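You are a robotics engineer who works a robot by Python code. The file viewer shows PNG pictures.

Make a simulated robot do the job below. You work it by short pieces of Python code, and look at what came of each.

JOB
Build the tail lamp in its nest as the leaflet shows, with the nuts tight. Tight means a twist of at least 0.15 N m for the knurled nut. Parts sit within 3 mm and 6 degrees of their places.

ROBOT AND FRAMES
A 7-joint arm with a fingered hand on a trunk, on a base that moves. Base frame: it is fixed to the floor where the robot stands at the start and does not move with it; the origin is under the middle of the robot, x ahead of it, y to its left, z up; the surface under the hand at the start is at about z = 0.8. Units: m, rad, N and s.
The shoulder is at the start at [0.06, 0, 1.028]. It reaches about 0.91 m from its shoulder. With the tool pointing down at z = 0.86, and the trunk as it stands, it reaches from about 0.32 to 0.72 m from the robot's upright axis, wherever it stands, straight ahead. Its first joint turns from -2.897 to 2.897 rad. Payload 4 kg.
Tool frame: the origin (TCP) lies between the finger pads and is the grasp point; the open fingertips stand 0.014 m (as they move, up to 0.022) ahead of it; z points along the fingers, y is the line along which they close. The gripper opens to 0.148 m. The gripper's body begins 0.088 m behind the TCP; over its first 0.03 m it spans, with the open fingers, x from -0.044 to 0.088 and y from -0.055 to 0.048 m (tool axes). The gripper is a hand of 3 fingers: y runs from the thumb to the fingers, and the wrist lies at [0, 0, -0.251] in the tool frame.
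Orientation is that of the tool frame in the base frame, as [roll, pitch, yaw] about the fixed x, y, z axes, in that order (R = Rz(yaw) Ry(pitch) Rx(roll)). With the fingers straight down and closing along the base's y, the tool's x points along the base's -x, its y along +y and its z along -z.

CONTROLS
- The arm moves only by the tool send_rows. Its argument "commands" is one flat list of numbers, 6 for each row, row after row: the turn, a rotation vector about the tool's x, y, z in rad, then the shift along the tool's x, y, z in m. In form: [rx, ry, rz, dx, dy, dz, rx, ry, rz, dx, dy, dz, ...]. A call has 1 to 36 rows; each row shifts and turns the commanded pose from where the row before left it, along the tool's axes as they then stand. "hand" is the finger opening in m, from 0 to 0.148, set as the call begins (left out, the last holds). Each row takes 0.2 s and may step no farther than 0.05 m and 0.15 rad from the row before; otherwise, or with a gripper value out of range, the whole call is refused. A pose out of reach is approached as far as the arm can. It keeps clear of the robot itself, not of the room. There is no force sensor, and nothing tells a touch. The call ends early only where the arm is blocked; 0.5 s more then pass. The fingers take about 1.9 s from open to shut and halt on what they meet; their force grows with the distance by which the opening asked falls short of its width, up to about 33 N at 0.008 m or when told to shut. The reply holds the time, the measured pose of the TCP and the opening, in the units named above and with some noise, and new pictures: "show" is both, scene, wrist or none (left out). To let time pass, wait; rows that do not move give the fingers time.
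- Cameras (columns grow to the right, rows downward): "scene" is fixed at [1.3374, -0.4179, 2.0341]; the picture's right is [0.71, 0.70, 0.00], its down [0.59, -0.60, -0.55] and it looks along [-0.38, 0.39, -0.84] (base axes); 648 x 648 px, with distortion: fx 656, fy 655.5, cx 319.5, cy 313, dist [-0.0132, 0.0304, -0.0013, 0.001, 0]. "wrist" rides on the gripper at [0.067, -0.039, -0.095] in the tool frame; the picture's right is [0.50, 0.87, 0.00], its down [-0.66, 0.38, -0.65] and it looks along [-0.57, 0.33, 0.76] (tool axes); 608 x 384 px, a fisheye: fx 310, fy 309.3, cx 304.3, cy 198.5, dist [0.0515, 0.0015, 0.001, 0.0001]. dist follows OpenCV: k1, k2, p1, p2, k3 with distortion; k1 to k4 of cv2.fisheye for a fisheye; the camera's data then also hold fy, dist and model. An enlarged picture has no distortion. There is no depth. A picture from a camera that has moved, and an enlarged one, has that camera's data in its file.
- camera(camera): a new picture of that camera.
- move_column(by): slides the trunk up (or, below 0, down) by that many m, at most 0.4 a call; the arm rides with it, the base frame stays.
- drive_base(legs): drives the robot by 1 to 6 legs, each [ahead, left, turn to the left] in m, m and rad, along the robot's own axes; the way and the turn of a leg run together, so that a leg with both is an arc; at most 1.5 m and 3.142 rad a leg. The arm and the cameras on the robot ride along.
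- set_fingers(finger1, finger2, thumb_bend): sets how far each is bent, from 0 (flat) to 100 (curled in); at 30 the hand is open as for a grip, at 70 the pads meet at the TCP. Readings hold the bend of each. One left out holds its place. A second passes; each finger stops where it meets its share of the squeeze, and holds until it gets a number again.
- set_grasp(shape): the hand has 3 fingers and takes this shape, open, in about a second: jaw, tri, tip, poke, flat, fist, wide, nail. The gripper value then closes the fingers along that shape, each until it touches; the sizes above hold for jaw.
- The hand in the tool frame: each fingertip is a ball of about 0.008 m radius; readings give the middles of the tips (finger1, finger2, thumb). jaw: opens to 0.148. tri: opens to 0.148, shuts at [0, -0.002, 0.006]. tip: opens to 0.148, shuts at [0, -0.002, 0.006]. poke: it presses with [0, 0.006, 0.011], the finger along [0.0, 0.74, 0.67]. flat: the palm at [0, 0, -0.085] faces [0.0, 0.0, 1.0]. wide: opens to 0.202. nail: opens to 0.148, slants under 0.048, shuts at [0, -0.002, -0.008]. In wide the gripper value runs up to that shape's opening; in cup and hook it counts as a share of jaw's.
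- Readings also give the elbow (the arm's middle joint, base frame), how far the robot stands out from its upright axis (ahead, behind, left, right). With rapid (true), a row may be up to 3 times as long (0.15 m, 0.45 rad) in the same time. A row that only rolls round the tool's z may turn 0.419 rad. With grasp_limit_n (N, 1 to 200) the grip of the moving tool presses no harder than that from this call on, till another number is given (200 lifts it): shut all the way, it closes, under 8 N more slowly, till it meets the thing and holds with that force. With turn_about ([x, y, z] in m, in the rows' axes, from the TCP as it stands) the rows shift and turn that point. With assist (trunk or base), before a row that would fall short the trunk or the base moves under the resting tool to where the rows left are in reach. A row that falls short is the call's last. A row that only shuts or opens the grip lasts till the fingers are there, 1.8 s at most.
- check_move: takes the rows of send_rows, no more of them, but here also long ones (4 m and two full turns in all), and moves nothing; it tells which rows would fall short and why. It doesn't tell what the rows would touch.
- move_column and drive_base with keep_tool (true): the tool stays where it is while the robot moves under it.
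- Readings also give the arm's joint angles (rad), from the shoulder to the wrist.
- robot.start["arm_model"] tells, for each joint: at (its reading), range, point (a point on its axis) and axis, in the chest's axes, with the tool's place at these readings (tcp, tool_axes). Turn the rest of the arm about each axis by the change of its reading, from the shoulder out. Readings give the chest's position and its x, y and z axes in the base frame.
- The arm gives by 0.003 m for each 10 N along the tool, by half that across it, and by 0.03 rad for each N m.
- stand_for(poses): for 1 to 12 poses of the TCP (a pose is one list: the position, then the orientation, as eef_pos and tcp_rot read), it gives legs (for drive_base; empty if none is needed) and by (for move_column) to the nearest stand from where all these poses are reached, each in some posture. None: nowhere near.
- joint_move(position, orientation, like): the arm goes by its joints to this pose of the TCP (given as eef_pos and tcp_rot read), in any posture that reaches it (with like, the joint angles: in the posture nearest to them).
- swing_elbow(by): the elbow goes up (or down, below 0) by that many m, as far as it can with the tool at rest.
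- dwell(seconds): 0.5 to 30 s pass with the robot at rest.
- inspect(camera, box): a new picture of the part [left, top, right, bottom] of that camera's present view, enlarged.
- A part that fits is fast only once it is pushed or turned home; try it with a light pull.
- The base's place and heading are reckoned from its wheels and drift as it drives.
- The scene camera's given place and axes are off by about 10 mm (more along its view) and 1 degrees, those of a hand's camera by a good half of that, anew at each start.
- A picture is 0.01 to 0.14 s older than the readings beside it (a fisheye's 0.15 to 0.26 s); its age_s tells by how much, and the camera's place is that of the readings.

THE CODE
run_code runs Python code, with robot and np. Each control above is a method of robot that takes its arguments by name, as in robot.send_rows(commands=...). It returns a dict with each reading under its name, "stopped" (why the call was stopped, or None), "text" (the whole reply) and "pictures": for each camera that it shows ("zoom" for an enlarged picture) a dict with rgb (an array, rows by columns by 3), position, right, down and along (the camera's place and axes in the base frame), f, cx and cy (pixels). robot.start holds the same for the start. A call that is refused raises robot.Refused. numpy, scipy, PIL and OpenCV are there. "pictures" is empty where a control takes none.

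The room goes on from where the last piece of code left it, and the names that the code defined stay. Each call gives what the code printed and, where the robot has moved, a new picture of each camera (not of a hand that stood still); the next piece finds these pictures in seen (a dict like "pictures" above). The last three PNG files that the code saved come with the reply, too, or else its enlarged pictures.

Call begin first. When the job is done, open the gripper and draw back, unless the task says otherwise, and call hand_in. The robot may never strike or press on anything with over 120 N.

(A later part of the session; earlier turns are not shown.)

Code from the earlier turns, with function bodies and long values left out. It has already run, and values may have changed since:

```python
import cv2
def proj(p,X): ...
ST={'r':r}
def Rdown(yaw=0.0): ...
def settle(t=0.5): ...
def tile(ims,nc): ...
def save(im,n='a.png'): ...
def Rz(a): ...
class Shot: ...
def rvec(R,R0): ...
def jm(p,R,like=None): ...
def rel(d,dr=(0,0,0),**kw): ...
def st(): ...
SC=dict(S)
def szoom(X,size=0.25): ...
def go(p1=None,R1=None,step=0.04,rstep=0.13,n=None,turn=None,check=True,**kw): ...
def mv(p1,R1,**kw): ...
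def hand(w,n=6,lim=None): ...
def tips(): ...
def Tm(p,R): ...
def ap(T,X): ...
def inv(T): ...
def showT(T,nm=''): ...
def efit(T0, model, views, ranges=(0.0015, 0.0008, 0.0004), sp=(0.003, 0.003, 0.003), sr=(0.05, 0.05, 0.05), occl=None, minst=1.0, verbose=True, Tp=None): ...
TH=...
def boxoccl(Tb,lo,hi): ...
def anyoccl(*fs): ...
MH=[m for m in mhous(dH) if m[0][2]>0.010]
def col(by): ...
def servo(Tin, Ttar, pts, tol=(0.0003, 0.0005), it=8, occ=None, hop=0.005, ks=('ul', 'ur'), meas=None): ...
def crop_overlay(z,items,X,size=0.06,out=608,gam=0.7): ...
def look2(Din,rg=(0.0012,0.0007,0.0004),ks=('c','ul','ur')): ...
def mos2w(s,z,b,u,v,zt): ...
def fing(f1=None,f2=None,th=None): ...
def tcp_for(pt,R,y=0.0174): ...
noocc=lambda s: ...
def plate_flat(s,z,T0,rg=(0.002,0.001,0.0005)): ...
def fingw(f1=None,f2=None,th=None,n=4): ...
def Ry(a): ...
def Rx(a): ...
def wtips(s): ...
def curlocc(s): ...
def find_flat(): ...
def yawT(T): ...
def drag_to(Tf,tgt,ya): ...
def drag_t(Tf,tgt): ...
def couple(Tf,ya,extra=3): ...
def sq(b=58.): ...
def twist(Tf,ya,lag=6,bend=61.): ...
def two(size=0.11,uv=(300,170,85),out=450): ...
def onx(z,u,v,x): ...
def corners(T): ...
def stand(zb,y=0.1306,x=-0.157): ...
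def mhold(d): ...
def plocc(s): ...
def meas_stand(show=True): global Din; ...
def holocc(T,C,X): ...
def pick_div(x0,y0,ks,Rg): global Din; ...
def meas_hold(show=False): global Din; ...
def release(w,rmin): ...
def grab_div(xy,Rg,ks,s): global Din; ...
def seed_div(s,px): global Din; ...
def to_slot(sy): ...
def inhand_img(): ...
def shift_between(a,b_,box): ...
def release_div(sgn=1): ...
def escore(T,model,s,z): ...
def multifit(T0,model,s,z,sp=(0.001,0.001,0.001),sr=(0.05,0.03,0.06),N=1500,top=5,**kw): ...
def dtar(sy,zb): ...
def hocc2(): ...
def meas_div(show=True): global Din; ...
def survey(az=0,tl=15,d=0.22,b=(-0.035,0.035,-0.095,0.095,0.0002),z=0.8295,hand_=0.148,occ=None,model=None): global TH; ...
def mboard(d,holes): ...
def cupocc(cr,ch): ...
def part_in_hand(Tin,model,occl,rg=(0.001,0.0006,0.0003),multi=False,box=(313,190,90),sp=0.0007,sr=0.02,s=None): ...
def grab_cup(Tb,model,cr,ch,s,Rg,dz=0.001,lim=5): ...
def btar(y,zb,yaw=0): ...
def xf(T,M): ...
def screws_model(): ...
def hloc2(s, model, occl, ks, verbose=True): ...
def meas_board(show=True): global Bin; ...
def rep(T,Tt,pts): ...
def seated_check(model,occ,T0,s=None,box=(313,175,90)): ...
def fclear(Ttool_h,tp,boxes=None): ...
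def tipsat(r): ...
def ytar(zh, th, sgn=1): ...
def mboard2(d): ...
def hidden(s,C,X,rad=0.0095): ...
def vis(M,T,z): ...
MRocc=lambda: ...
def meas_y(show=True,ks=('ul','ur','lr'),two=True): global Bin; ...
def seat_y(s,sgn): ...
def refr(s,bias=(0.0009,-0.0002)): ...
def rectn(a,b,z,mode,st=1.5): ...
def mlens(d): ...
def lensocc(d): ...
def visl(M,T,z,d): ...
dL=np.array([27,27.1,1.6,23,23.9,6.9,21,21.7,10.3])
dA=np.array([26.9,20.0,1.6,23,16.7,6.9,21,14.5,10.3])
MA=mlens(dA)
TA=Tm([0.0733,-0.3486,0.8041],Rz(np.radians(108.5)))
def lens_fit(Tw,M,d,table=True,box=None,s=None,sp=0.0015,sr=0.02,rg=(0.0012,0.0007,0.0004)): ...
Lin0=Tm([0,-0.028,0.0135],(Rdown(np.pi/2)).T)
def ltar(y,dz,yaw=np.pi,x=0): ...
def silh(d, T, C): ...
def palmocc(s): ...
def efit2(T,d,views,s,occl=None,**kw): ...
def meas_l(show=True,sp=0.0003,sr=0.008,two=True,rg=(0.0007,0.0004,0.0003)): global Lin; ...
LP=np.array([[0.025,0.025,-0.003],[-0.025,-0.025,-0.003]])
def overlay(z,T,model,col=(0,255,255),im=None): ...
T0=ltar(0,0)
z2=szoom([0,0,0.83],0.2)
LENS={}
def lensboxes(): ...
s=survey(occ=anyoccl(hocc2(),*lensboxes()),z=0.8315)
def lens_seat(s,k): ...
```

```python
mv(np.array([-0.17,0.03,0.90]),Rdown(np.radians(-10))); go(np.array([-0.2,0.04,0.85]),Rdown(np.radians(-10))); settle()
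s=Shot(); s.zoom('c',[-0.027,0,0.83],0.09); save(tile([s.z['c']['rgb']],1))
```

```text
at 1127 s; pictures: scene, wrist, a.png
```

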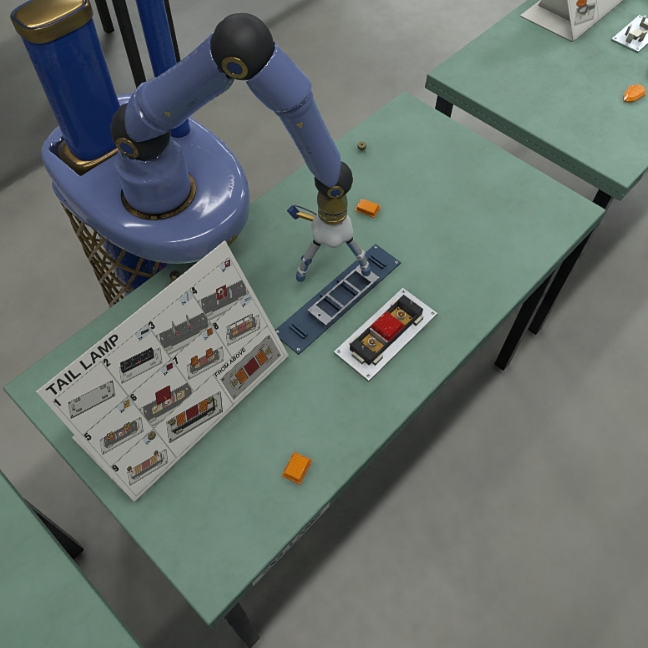

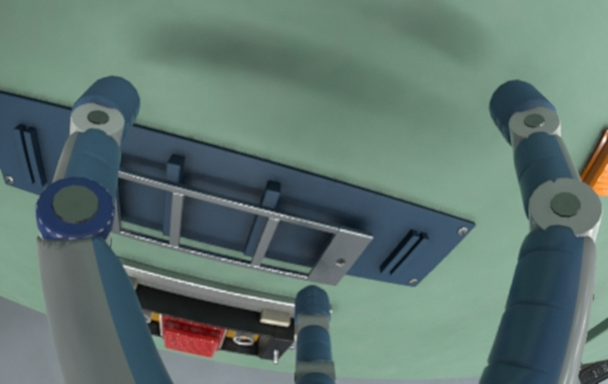

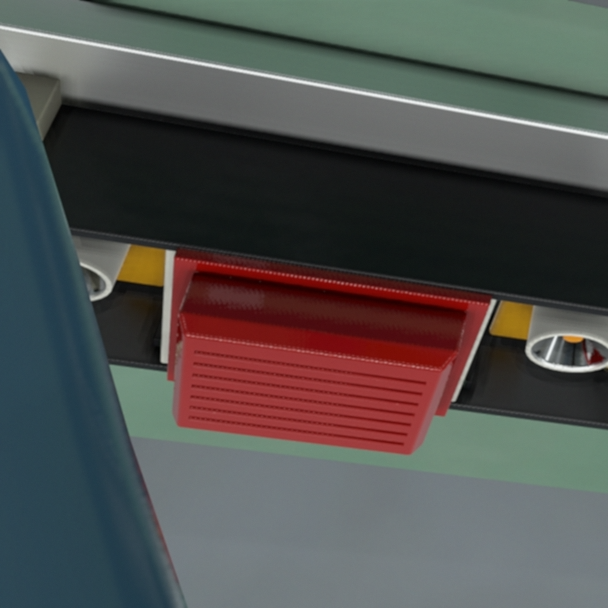

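```python
def preshape():
    hand(0.0,10,lim=5); fingw(69,69,55,n=3); fingw(th=47,n=3); fingw(th=41,n=3)
def lens_approach(TL,M,d):
    Tt=TL@inv(Lin0); go(Tt[:3,3]+[0,0,0.02],Tt[:3,:3],step=0.015); settle()
    s,z,TL,Tin=lens_fit(TL,M,d,rg=(0.002,0.001,0.0006,0.0004))
    Tt=TL@inv(Lin0); rel(Tt[:3,3]-s.p+[0,0,0.008],dr=rvec(Tt[:3,:3],s.R),step=0.005); settle()
    s,z,TL,Tin=lens_fit(TL,M,d)
    save(tile([overlay(z,TL,visl(M,TL,z,d)),szoom(TL[:3,3],0.12)['rgb']],2)); return s,TL,Tin
rel([0,0,0.07]); go(np.array([0.0,-0.1,0.94]),Rdown(0),hand=0.0)
TA=Tm(TA[:3,3],Rz(np.radians(108.5-180))); Tt=TA@inv(Lin0)
mv(Tt[:3,3]+[0,0,0.07],Tt[:3,:3]); preshape()
s,TA,Tin=lens_approach(TA,MA,dA); st()
```

```text
OFF [-3.5 -1.9  0.6] [ 6.  2. -1.] None
OFF [-3.7 -0.6 -1.5] [ 6.  4. -4.] None
w 0.0 [70.0, 70.0, 70.0] r [6.4 6.2 8.7] z [7.7 6.7 5.6]
[69.0, 69.0, 55.0] [[8.5, 4.2, 6.1], [-8.6, 4.2, 5.1], [-0.3, -35.1, 5.8]]
[69.0, 69.0, 47.0] [[8.5, 4.2, 6.1], [-8.6, 4.2, 5.1], [0.6, -51.2, 6.3]]
[69.0, 69.0, 42.0] [[8.5, 4.2, 6.1], [-8.6, 4.2, 5.1], [0.3, -62.7, 6.4]]
lens in tool p [ -2.76 -29.21  32.33] rpy [-179.92    0.17  -90.07]
lens in tool p [  0.65 -27.56  20.87] rpy [-179.77    0.23  -89.97]
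t 1145.7 p [  64.4 -322.   826.1] err [-2.9  0.3 -0.6] [ 6.  3. -5.] w 0.0534 q [0.421, 1.234, 0.365, 0.997, -0.415, 0.976, -1.96] chest 1.1515
at 1146 s; pictures: scene, wrist, a.png
```

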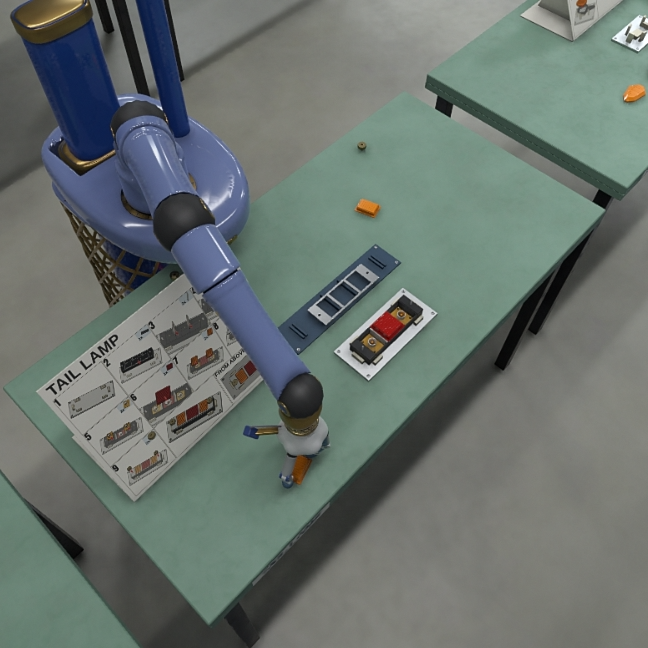

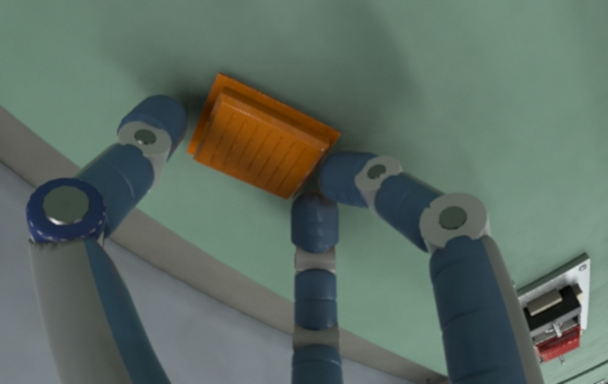

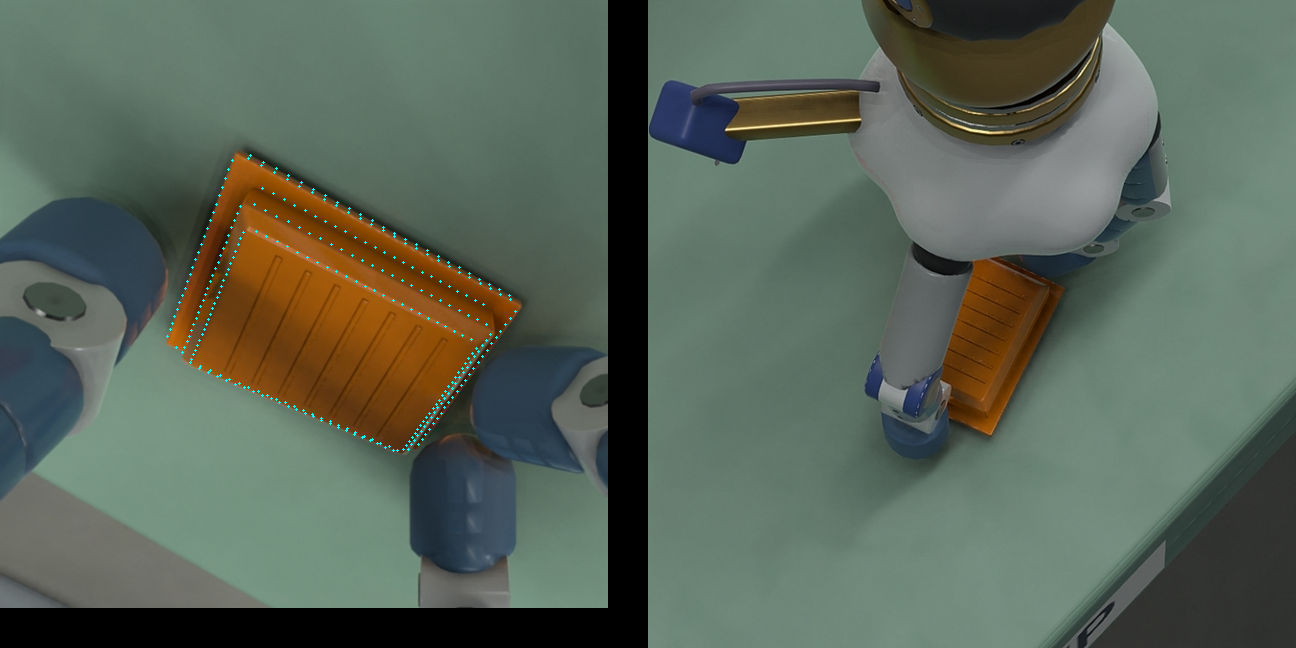

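```python
def lens_grab(TL,M,d,dz):
    rel([0,0,-dz],step=0.003); settle()
    s,z,TL,Tin=lens_fit(TL,M,d)
    fing(th=45); fing(th=48); fing(th=50)
    s,z,TL,Tin=lens_fit(TL,M,d,rg=(0.003,0.0015,0.0007,0.0004),sp=0.003); Tpick=Tin
    rel([0,0,0.015],step=0.004); settle(1.0); tips()
    s=Shot(); s,z,T,Lin=lens_fit(Tm(s.p,s.R)@Tin,M,d,table=False,s=s,rg=(0.002,0.001,0.0006,0.0004),sp=0.0015,sr=0.03)
    save(tile([overlay(z,T,visl(M,T,z,d)),szoom(T[:3,3],0.12)['rgb']],2)); return Tpick,Lin
Tpick,Lin=lens_grab(TA,MA,dA,0.0078)
```

```text
lens in tool p [  2.05 -26.34  12.53] rpy [-179.84    0.34  -89.78]
[69.0, 69.0, 45.0] 0.0445 [[8.5, 3.6, 5.5], [-7.5, 5.1, 5.1], [0.4, -54.9, 6.1]]
[69.0, 69.0, 45.0] 0.0437 [[9.1, 4.9, 5.4], [-7.5, 5.1, 5.1], [0.1, -53.3, 5.1]]
[69.0, 69.0, 45.0] 0.0439 [[9.1, 4.9, 5.4], [-7.5, 5.1, 5.1], [-0.6, -53.7, 5.0]]
lens in tool p [  0.95 -25.07  13.54] rpy [-179.65    0.4   -92.44]
w 0.0444 [68.0, 69.0, 45.0] r [10.3 10.3 53.8] z [5.4 5.6 5. ]
lens in tool p [  0.9  -24.69  13.92] rpy [-178.54    3.35  -91.41]
at 1155 s; pictures: scene, wrist, a.png
```

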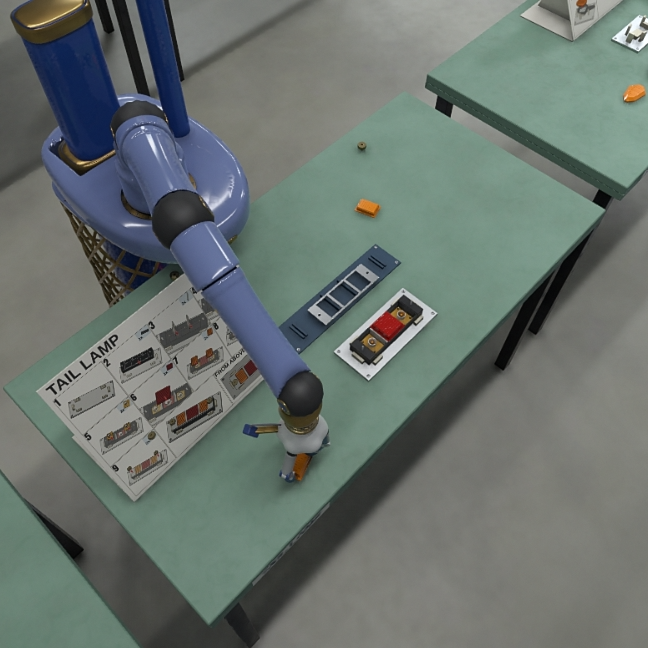

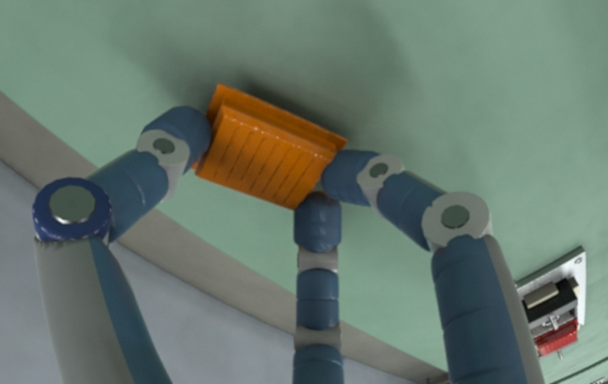

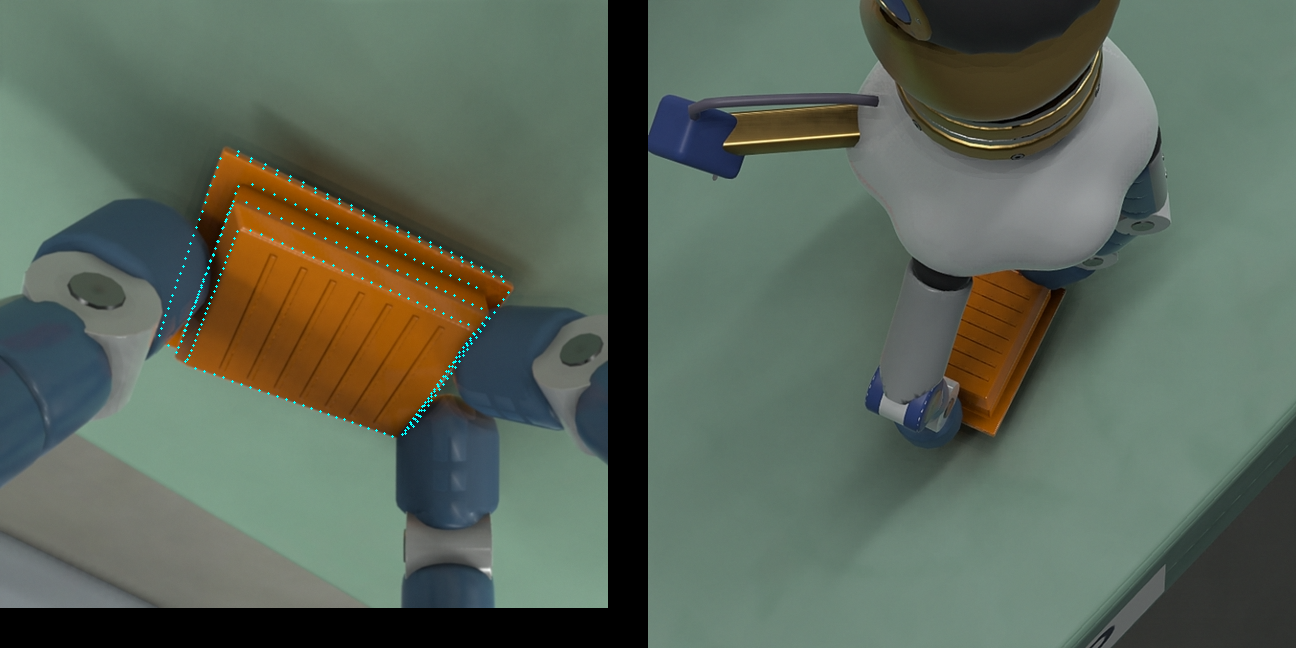

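```python
rel([0,0,0.08],step=0.02)
YC=-0.0482; Tt=ltar(YC,0.028)@inv(Lin)
mv(Tt[:3,3]+[0,0,0.04],Tt[:3,:3],step=0.03); jm(Tt[:3,3]+[0,0,0.03],Tt[:3,:3],like=ST['r']['joint angles']); go(Tt[:3,3],Tt[:3,:3],step=0.02); settle(); tips(); st()
LD=dict(d=dA,more=lensboxes())
def lens_full(sr=0.03):
    global Lin
    d=LD['d']; M=mlens(d); s,T=meas_l(show=False,sp=0.0001,sr=0.0001); z=s.z['b']; z2=szoom(T[:3,3],0.1); z2['wr']=False; oc=anyoccl(lensocc(d),palmocc(s),*LD['more'])
    Tw=multifit(T,M,s,z,sp=(0.0005,)*3,sr=(sr,)*3,N=600,occl=oc); showT(inv(Tm(s.p,s.R))@Tw,'   wrist only')
    T=efit(Tw,M,[(s,z),(s,z2)],ranges=(0.001,0.0006,0.0004),sp=(0.001,)*3,sr=(sr,)*3,occl=oc); Lin=inv(Tm(s.p,s.R))@T; showT(Lin,'in hand')
    save(tile([crop_overlay(z,[(T,visl(M,T,z,d))],T[:3,3]+[0,0,0.004],0.075,out=700),crop_overlay(z2,[(T,visl(M,T,z2,d))],T[:3,3],0.08,out=700)],2)); return s,T
s,T=lens_full()
```

```text
w 0.0443 [68.0, 69.0, 45.0] r [11.1 10.3 53.8] z [6.2 5.6 5. ]
t 1162.4 p [ 25.  -50.8 875.4] err [ 1.7 -0.2  1. ] [3. 1. 3.] w 0.0443 q [-0.225, 0.915, -0.023, 1.443, 0.054, 0.724, 0.175] chest 1.1515
  screws [] corr [0.2 0.  0.6] Lin p [  0.63 -24.65  14.25] rpy [-178.54    3.35  -91.41]
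scores [6.7, 6.61, 6.56, 6.53, 6.51]
   wrist only p [  0.08 -24.47  14.89] rpy [179.98   3.44 -92.2 ]
efit n 344 med 0.076 sd [0.05 0.05 0.05 4.01 3.45 1.83]
in hand p [  0.05 -24.63  14.98] rpy [179.84   4.48 -91.56]
at 1163 s; pictures: scene, wrist, a.png
```

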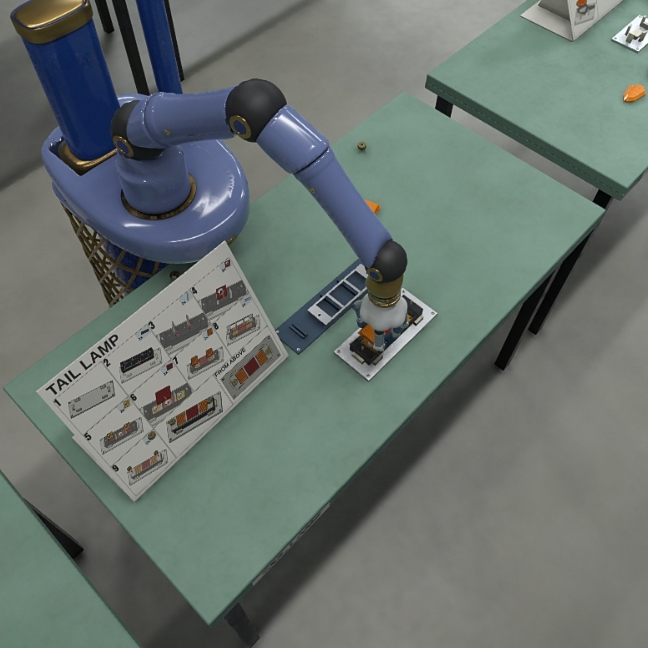

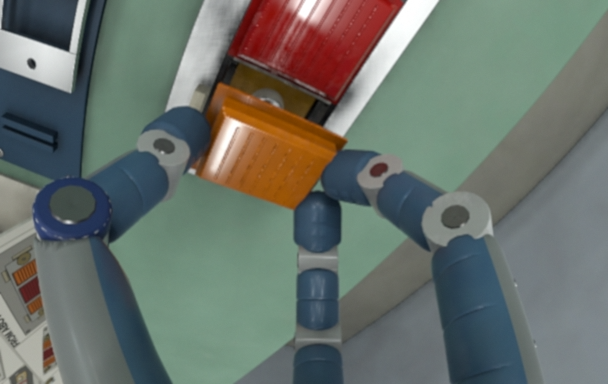

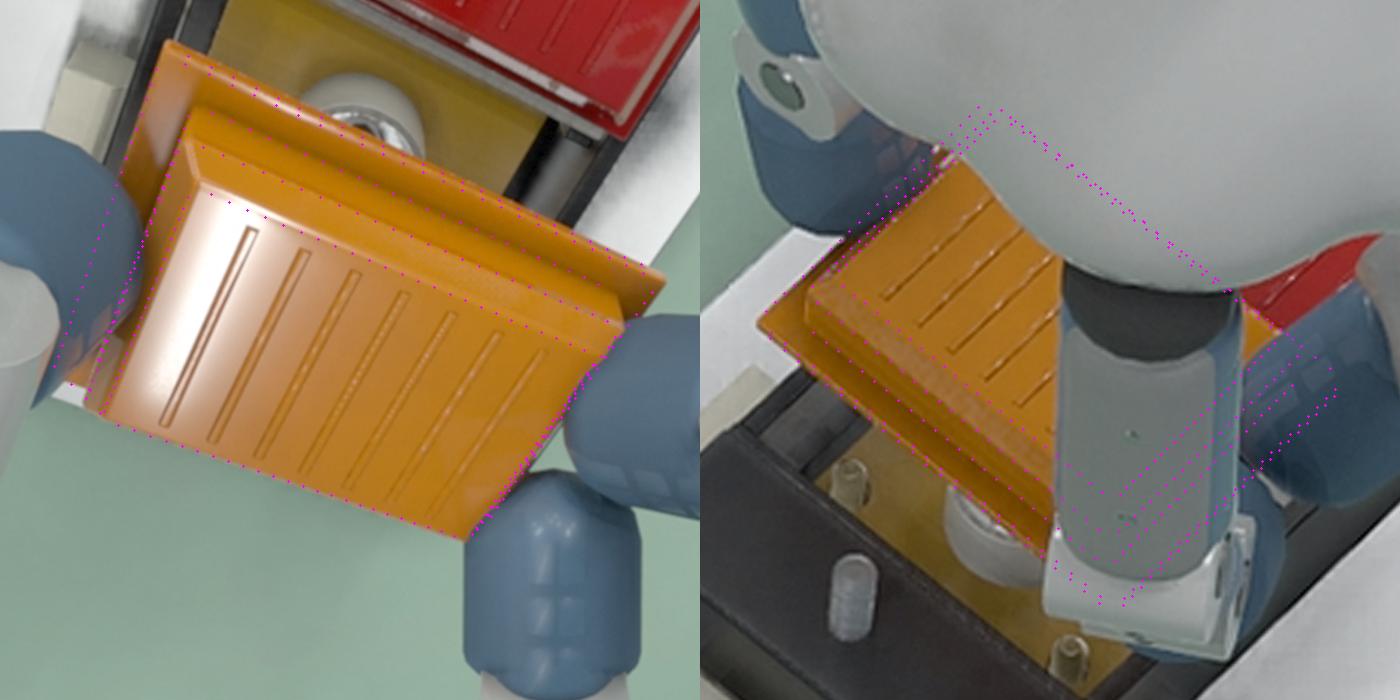

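```python
def lensboxes2(): return [b for k,(T,d) in LENS.items() for b in [boxoccl(T,(-d[0]+.3,-d[1]+.3,-1.3),(d[0]-.3,d[1]-.3,-.3)),boxoccl(T,(-d[3]+.3,-d[4]+.3,.3),(d[3]-.3,d[4]-.3,6.6)),boxoccl(T,(-d[6]+.3,-d[7]+.3,.3),(d[6]-.3,d[7]-.3,10))]]
def MHL(C): return MH+[m for k,(T,d) in LENS.items() for m in xf(inv(TH)@T,silh(d,T,C)+rectn(d[6],d[7],d[8],0)[::2])]
def meas_l(show=True,sp=0.0003,sr=0.008,two=True,rg=(0.0007,0.0004,0.0003)):
    global Lin
    d=LD['d']; s=Shot(); T=Tm(s.p,s.R)@Lin; s.zoom('b',T[:3,3]+[0,0,0.004],0.09); z=s.z['b']; s.zuv('u',310,58,58); s.zuv('l',*LD.get('l',(225,215,55))); Mh=MHL(s.w['position'])
    hloc2(s,Mh,anyoccl(hocc2(),boxoccl(T,(-d[0]-1,-d[1]-1,-5),(d[0]+1,d[1]+1,1)),boxoccl(T,(-d[3]-1,-d[4]-1,0),(d[3]+1,d[4]+1,11)),*lensboxes2()),['u','l','b'])
    T=Tm(s.p,s.R)@Lin; z2=szoom(T[:3,3],0.1); z2['wr']=False
    T,Ms=efit2(T,d,[(s,z),(s,z2)] if two else [(s,z)],s,occl=anyoccl(*lensboxes()),ranges=rg,sp=(sp,)*3,sr=(sr,)*3,verbose=False); Lin=inv(Tm(s.p,s.R))@T
    showT(Lin,'Lin')
    if show: save(tile([overlay(z,TH,Mh,(255,255,0),im=overlay(z,T,Ms[0])),crop_overlay(z2,[(T,[]),(T,Ms[-1]),(TH,MH)],T[:3,3],0.095)],2))
    return s,T
LENS['r']=(TH@Tm([-0.00004,0.0003,0.0242],Rz(np.pi)),dL)
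def ltar(y,dz,yaw=np.pi,x=0): return TH@Tm([x,y,0.0242+dz],Rz(yaw))
LP=np.array([[0.025,0.019,-0.003],[-0.025,-0.019,-0.003]])
col(-0.007); Ttar=ltar(YC,0.0065); Tt=Ttar@inv(Lin); go(Tt[:3,3]+[-0.001,0,0.006],Tt[:3,:3],step=0.006); settle()
s,T=meas_l(sp=0.0005,sr=0.003,rg=(0.001,0.0006,0.0004)); rep(T,Ttar,LP)
```

```text
screws [] corr [0.6 0.8 1.7] Lin p [ -0.49 -24.15  15.65] rpy [179.94   4.3  -91.54]
[[0.87, 0.37, 7.43], [1.11, 0.06, 7.54]] bottom z 36.9
at 1165 s; pictures: scene, wrist, a.png
```

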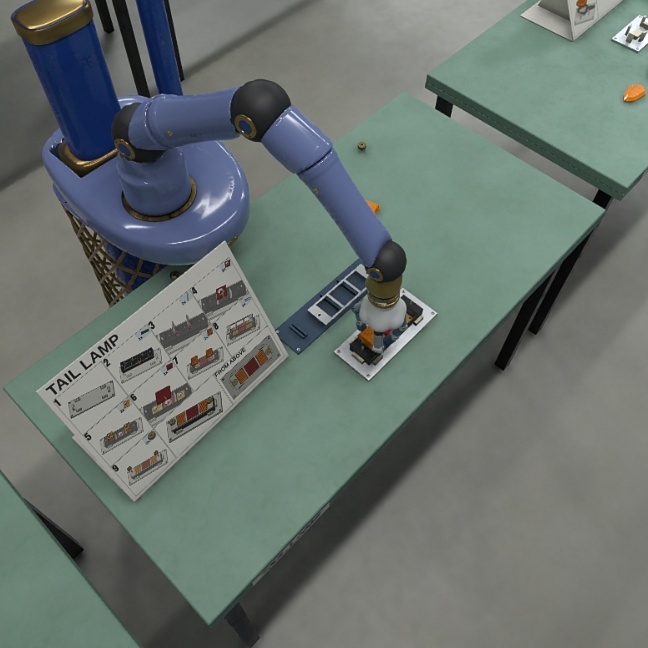

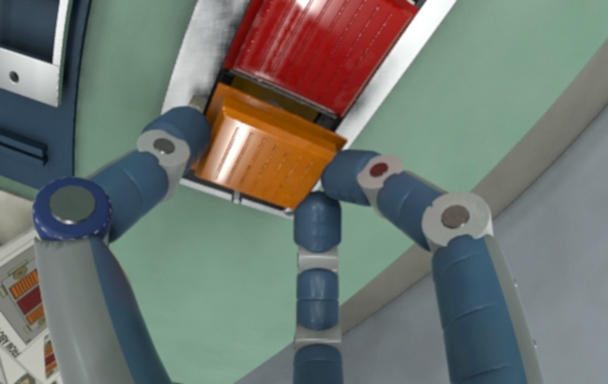

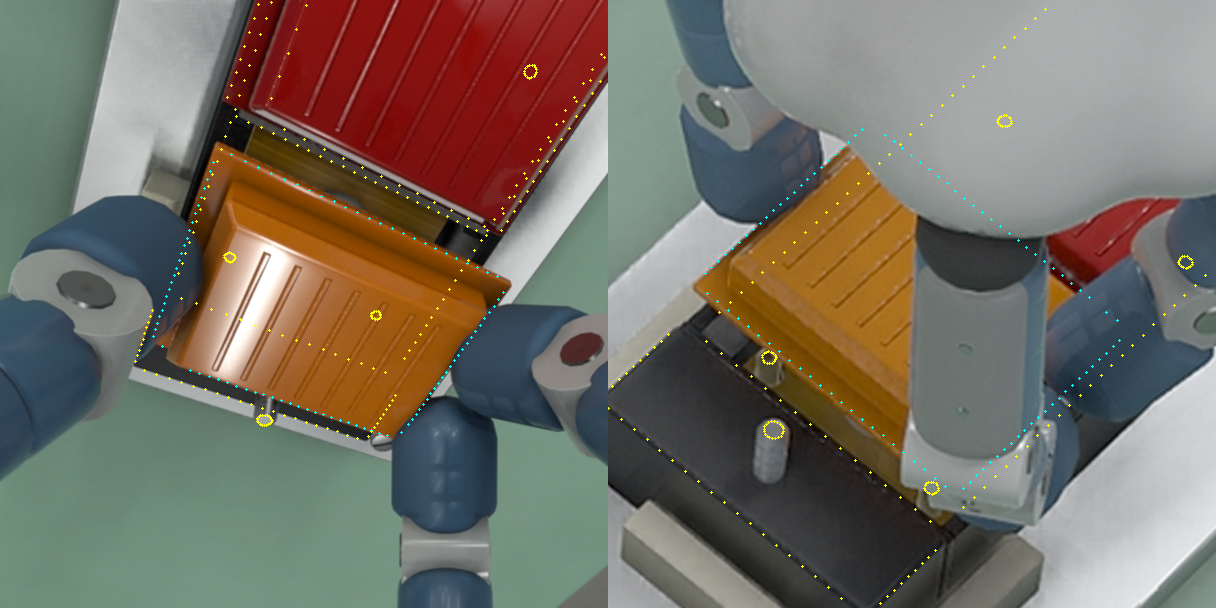

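```python
e=(ap(T,LP)-ap(Ttar,LP)).mean(0); rel(-e,step=0.004); settle()
s,T,ok=servo(Lin,Ttar,LP,tol=(0.0003,0.0003),meas=lambda:meas_l(sp=0.0004,sr=0.001),hop=0.004); print(ok); st()
```

```text
screws [] corr [ 1.2 -1.5 -0.9] Lin p [ -0.2  -24.78  14.99] rpy [179.95   4.26 -91.49]
0 e [[-0.02, -2.23, -1.77], [0.02, -2.28, -1.61]] [ 0.1 -0.1 -0.1]
  screws [] corr [ 0.4 -0.2 -0.6] Lin p [  0.1  -24.76  14.66] rpy [179.95   4.25 -91.47]
1 e [[-0.84, 2.37, 0.68], [-0.58, 2.03, 0.86]] [ 0.1 -0.1 -0.4]
  screws [] corr [ 1.6 -1.   0.3] Lin p [  0.26 -24.68  14.35] rpy [179.93   4.23 -91.48]
2 e [[-0.48, 1.05, 0.37], [-0.38, 0.91, 0.55]] [ 0.1 -0.1 -0.2]
  screws [] corr [ 1.4 -0.8 -0.1] Lin p [  0.54 -24.7   14.02] rpy [179.92   4.23 -91.5 ]
3 e [[-0.29, 0.34, 0.41], [-0.45, 0.54, 0.28]] [-0.1  0.1  0.2]
  screws [] corr [ 1.3 -1.5 -1. ] Lin p [  0.95 -24.7   13.56] rpy [179.92   4.22 -91.5 ]
4 e [[0.12, 0.42, -0.19], [-0.09, 0.7, -0.27]] [-0.2 -0.   0.3]
  screws [] corr [ 1.5 -0.8  0.7] Lin p [  0.69 -24.6   13.89] rpy [179.9    4.2  -91.52]
5 e [[-0.05, -0.87, 0.65], [-0.21, -0.67, 0.48]] [-0.2  0.   0.2]
  screws [] corr [ 0.5 -0.8 -1.3] Lin p [  0.48 -24.8   14.07] rpy [179.89   4.21 -91.51]
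6 e [[0.44, -1.77, -0.94], [0.25, -1.52, -1.05]] [-0.2 -0.   0.3]
  screws [] corr [ 0.5 -0.2  0.2] Lin p [  0.38 -24.76  14.29] rpy [179.88   4.21 -91.53]
7 e [[0.03, 0.61, 1.3], [0.03, 0.62, 1.14]] [-0.3 -0.   0. ]
False
t 1179.2 p [ 22.9 -48.7 855.1] err [ 1.2 -0.   0.5] [-5.  1. -3.] w 0.0443 q [-0.269, 0.935, -0.059, 1.457, 0.042, 0.679, 0.215] chest 1.146
at 1179 s; pictures: scene, wrist, a.png
```

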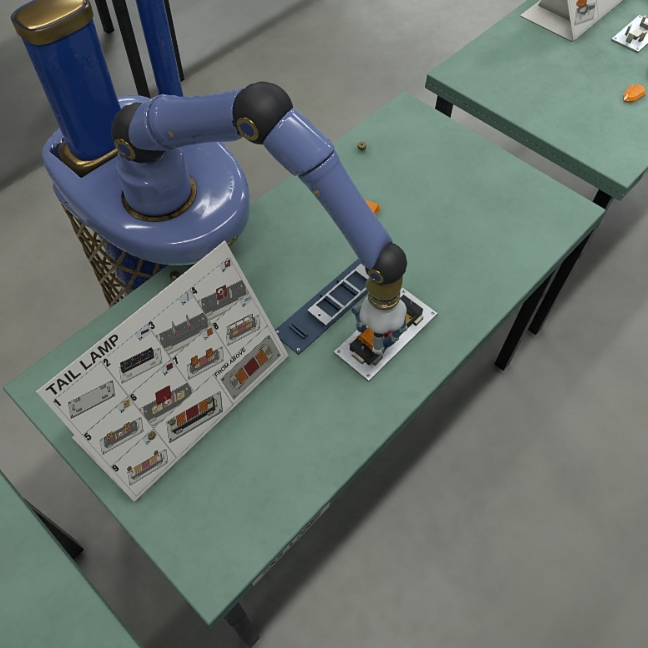

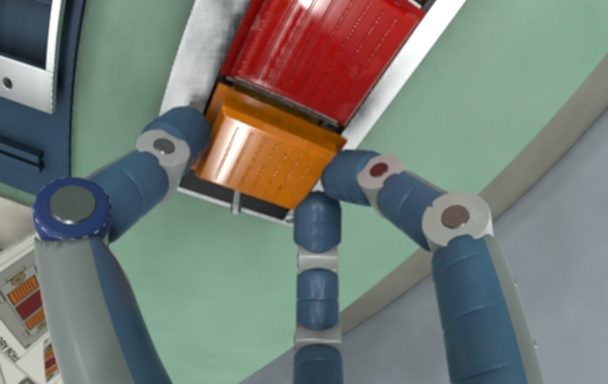

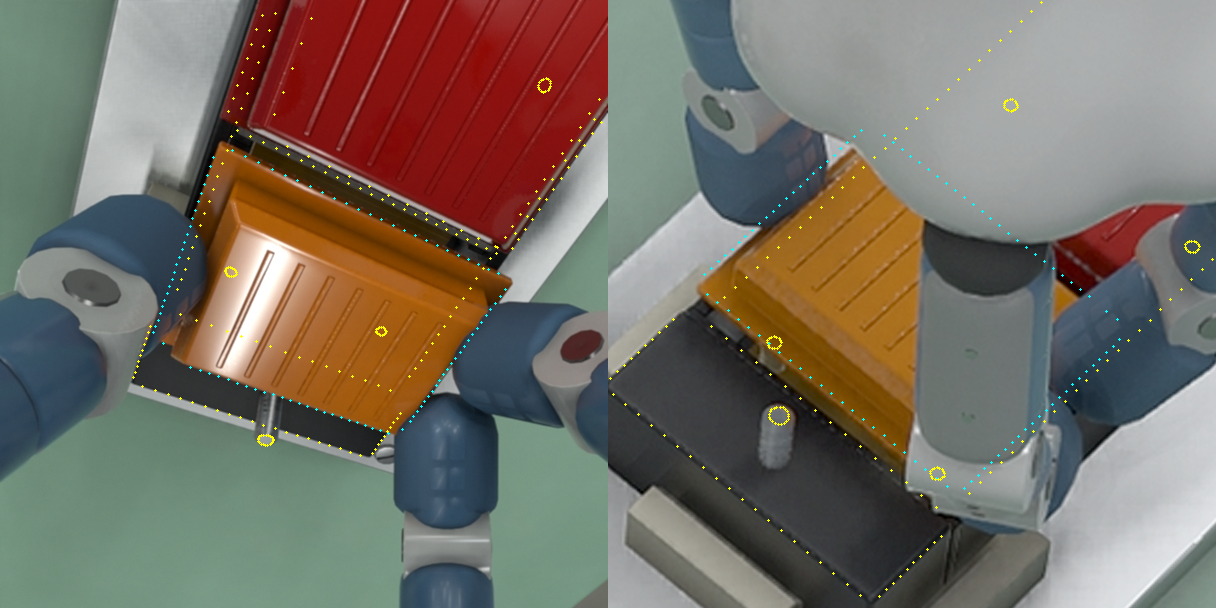

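```python
s=Shot(); T=Tm(s.p,s.R)@Tm([0.00005,-0.02463,0.01498],Lin[:3,:3]); s.zoom('b',T[:3,3]+[0,0,0.008],0.07); z=s.z['b']
# rectify the lens top face
xs=np.arange(-24,24,0.08); ys=np.arange(-18,18,0.08); X,Y=np.meshgrid(xs,ys); P=np.stack([X.ravel(),Y.ravel(),np.full(X.size,10.3)],1)*1e-3
m=proj(z,ap(T,P)).reshape(len(ys),len(xs),2).astype(np.float32); top=cv2.remap(z['rgb'],m[...,0],m[...,1],cv2.INTER_CUBIC)
z2=szoom(T[:3,3],0.1); m=proj(z2,ap(T,P)).reshape(len(ys),len(xs),2).astype(np.float32); top2=cv2.remap(z2['rgb'],m[...,0],m[...,1],cv2.INTER_CUBIC)
for im in (top,top2):
    for x in range(-20,21,5): cv2.line(im,(int((x+24)/0.08),0),(int((x+24)/0.08),12),(0,0,255),1)
    for y in range(-15,16,5): cv2.line(im,(0,int((y+18)/0.08)),(12,int((y+18)/0.08)),(0,0,255),1)
save(tile([top,top2],2))
```

```text
at 1180 s; pictures: scene, wrist, a.png
```

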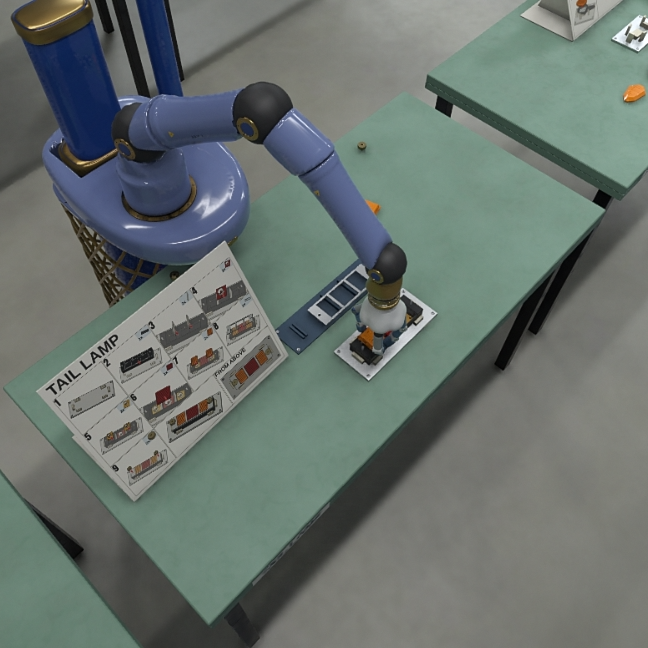

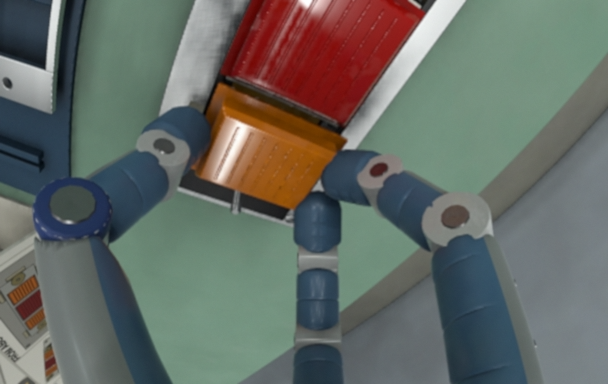

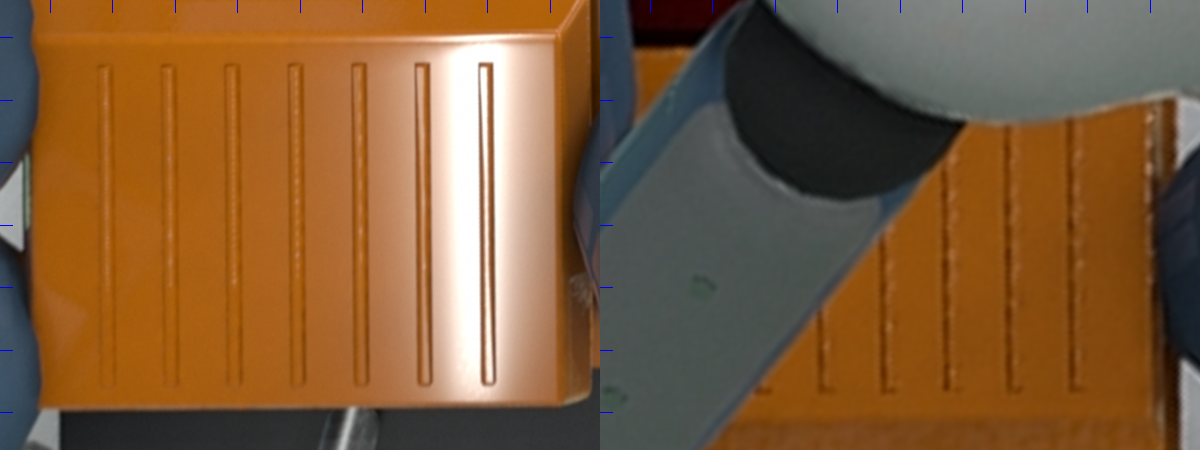

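```python
Lin=Tm([-0.00025,-0.02435,0.0154],Lin[:3,:3]); Lfix=Lin.copy()
def meas_f():
    global Lin
    Lin=Lfix.copy(); s,T=meas_l(sp=0.00001,sr=0.0001,two=True); return s,T
def topcheck(s,T,d,W=24,Hh=18):
    xs=np.arange(-W,W,0.08); ys=np.arange(-Hh,Hh,0.08); X,Y=np.meshgrid(xs,ys); P=np.stack([X.ravel(),Y.ravel(),np.full(X.size,10.3)],1)*1e-3; out=[]
    for z in (s.z['b'],szoom(T[:3,3],0.1)):
        m=proj(z,ap(T,P)).reshape(len(ys),len(xs),2).astype(np.float32); im=cv2.remap(z['rgb'],m[...,0],m[...,1],cv2.INTER_CUBIC)
        for k in range(-3,4):
            for sy in (-1,1): cv2.drawMarker(im,(int(round((k*5.08+W)/0.08)),int(round((sy*(d[7]-1.7)+Hh)/0.08))),(0,0,255),cv2.MARKER_CROSS,9,1)
        out.append(im)
    return tile(out,2)
s,T,ok=servo(Lin,Ttar,LP,tol=(0.00035,0.00035),meas=meas_f,hop=0.004,it=10); print(ok); st(); save(topcheck(s,T,dA),'b.png')
```

```text
screws [] corr [ 0.5 -0.3  0.1] Lin p [ -0.25 -24.35  15.4 ] rpy [179.88   4.21 -91.53]
0 e [[0.52, -0.07, 0.17], [0.53, -0.08, 0.01]] [-0.3 -0.  -0. ]
  screws [] corr [ 1.3 -1.1  0.4] Lin p [ -0.26 -24.35  15.4 ] rpy [179.88   4.21 -91.53]
1 e [[0.07, -0.33, -1.64], [0.27, -0.59, -1.5]] [ 0.3  0.  -0.3]
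  screws [] corr [ 0.4 -1.1 -0.9] Lin p [ -0.26 -24.35  15.4 ] rpy [179.88   4.21 -91.53]
2 e [[0.63, -0.8, -1.58], [0.75, -0.96, -1.41]] [ 0.3  0.  -0.2]
  screws [] corr [ 1.4 -1.1 -1.3] Lin p [ -0.26 -24.35  15.4 ] rpy [179.88   4.21 -91.53]
3 e [[-0.2, -0.36, -1.14], [-0.08, -0.52, -0.94]] [ 0.3 -0.  -0.2]
  screws [] corr [ 0.6 -1.2  0.1] Lin p [ -0.25 -24.35  15.4 ] rpy [179.88   4.21 -91.53]
4 e [[0.32, 0.04, 0.08], [0.17, 0.25, 0.13]] [0.2 0.1 0.2]
True
t 1187.0 p [ 22.8 -47.5 855. ] err [ 1.9  0.3 -1. ] [4. 2. 1.] w 0.0443 q [-0.264, 0.93, -0.051, 1.463, 0.044, 0.675, 0.204] chest 1.146
at 1187 s; pictures: scene, wrist, a.png, b.png
```

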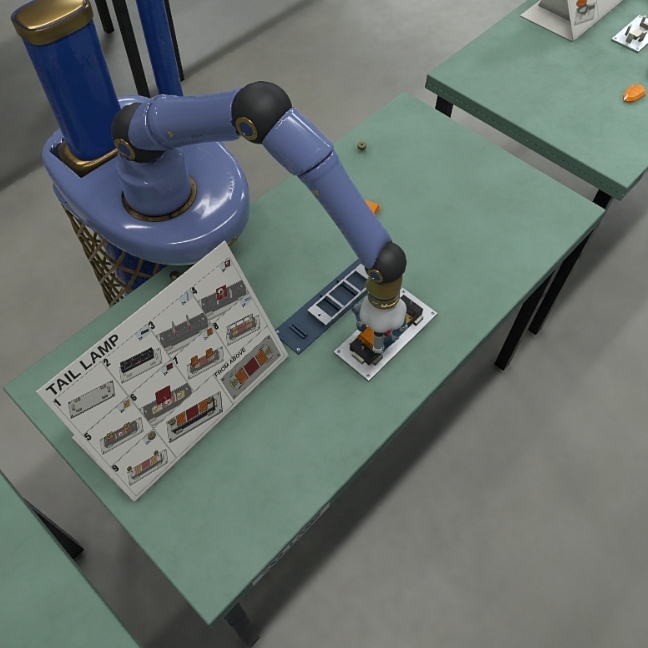

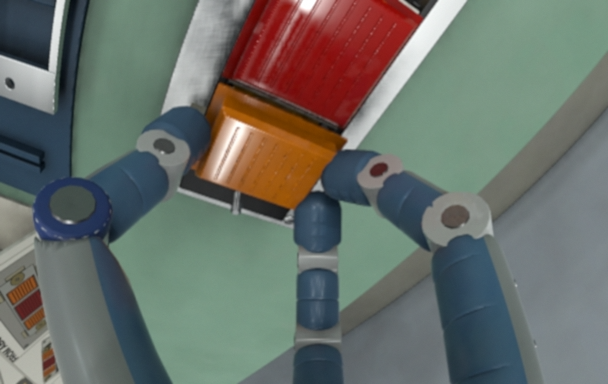

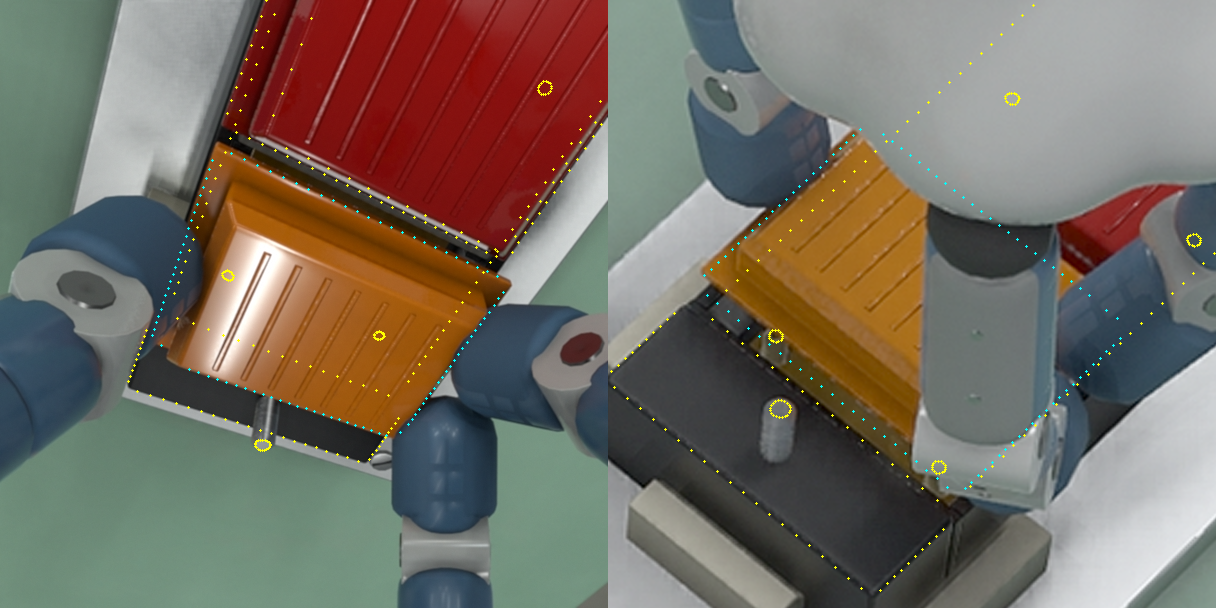

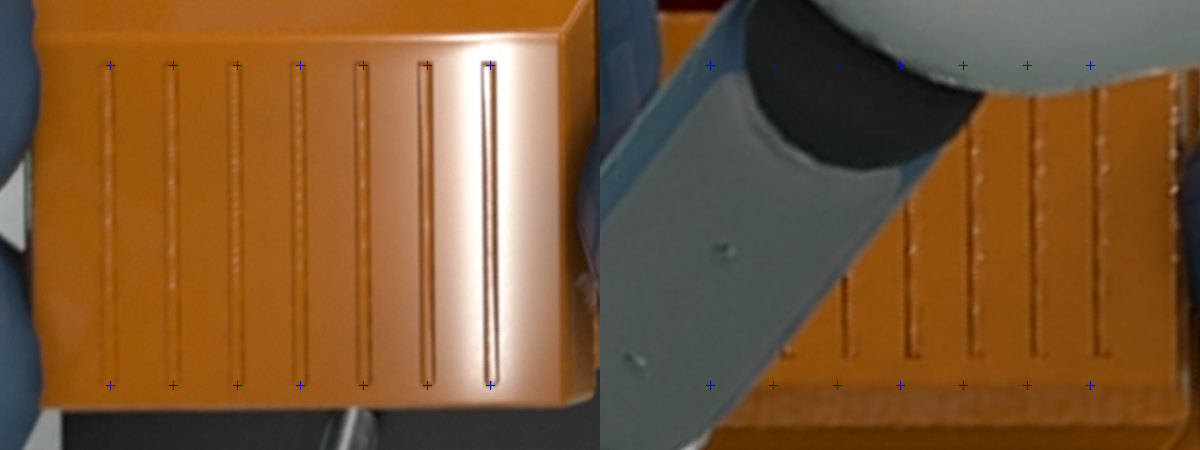

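```python
def toprect(z,T,W=26,Hh=20,res=0.08):
    xs=np.arange(-W,W,res); ys=np.arange(-Hh,Hh,res); X,Y=np.meshgrid(xs,ys); P=np.stack([X.ravel(),Y.ravel(),np.full(X.size,10.3)],1)*1e-3
    m=proj(z,ap(T,P)).reshape(len(ys),len(xs),2).astype(np.float32); return cv2.remap(z['rgb'],m[...,0],m[...,1],cv2.INTER_CUBIC)
def hp(im): g=im.astype(np.float32).sum(2); return cv2.GaussianBlur(g,(0,0),1.5)-cv2.GaussianBlur(g,(0,0),10)
def sshift(T,ref,box):
    im=hp(toprect(szoom(T[:3,3],0.1),T)); x0,y0,x1,y1=box; m=45
    c=cv2.matchTemplate(cv2.copyMakeBorder(im,m,m,m,m,cv2.BORDER_CONSTANT)[y0:y1+2*m,x0:x1+2*m],ref[y0:y1,x0:x1],cv2.TM_CCOEFF_NORMED); j,i=np.unravel_index(c.argmax(),c.shape); return np.array([i-m,j-m])*0.08e-3,c.max()
def along(s,T,dxy):
    r=T[:3,3]-s.w['position']; r/=np.linalg.norm(r); v=SC['position']-T[:3,3]; g=r[:2]-r[2]*v[:2]/v[2]; dN=(T[:3,:3]@np.r_[dxy,0])[:2]
    t=g@dN/(g@g); T=T.copy(); T[:3,3]+=t*r; return T,t,dN-t*g
Tc,t,res_=along(s,T,np.array([0.00105,-0.0024])); print(t,res_); rep(Tc,Ttar,LP)
Tref=T@Tm([0.00105,-0.0024,0],np.eye(3)); REF=hp(toprect(szoom(T[:3,3],0.1),Tref)); RB=(290,180,590,450)
def meas_f():
    global Lin
    Lin=Lfix.copy(); settle(); s,T=meas_l(sp=0.00001,sr=0.0001,two=False,show=False); dxy,c=sshift(T,REF,RB); T,t,res_=along(s,T,dxy); print('   along %.2f'%(t*1e3),'res',(res_*1e3).round(2),'ncc %.2f'%c); return s,T
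for i in range(2): s,T=meas_f(); rep(T,Ttar,LP)
save(topcheck(s,T,dA),'b.png')
```

```text
-0.0024876068681439407 [0.00013591 0.00006995]
[[-0.18, 1.36, 2.13], [-0.34, 1.57, 2.18]] bottom z 31.6
  screws [] corr [ 0.6 -1.3  0. ] Lin p [ -0.26 -24.35  15.4 ] rpy [179.88   4.21 -91.53]
   along -2.52 res [0.08 0.04] ncc 0.89
[[-0.14, 1.3, 2.08], [-0.29, 1.51, 2.13]] bottom z 31.5
  screws [] corr [ 0.6 -1.3 -0. ] Lin p [ -0.26 -24.35  15.4 ] rpy [179.88   4.21 -91.53]
   along -2.45 res [0.05 0.02] ncc 0.92
[[-0.13, 1.26, 2.0], [-0.29, 1.47, 2.05]] bottom z 31.4
at 1189 s; pictures: scene, wrist, b.png
```

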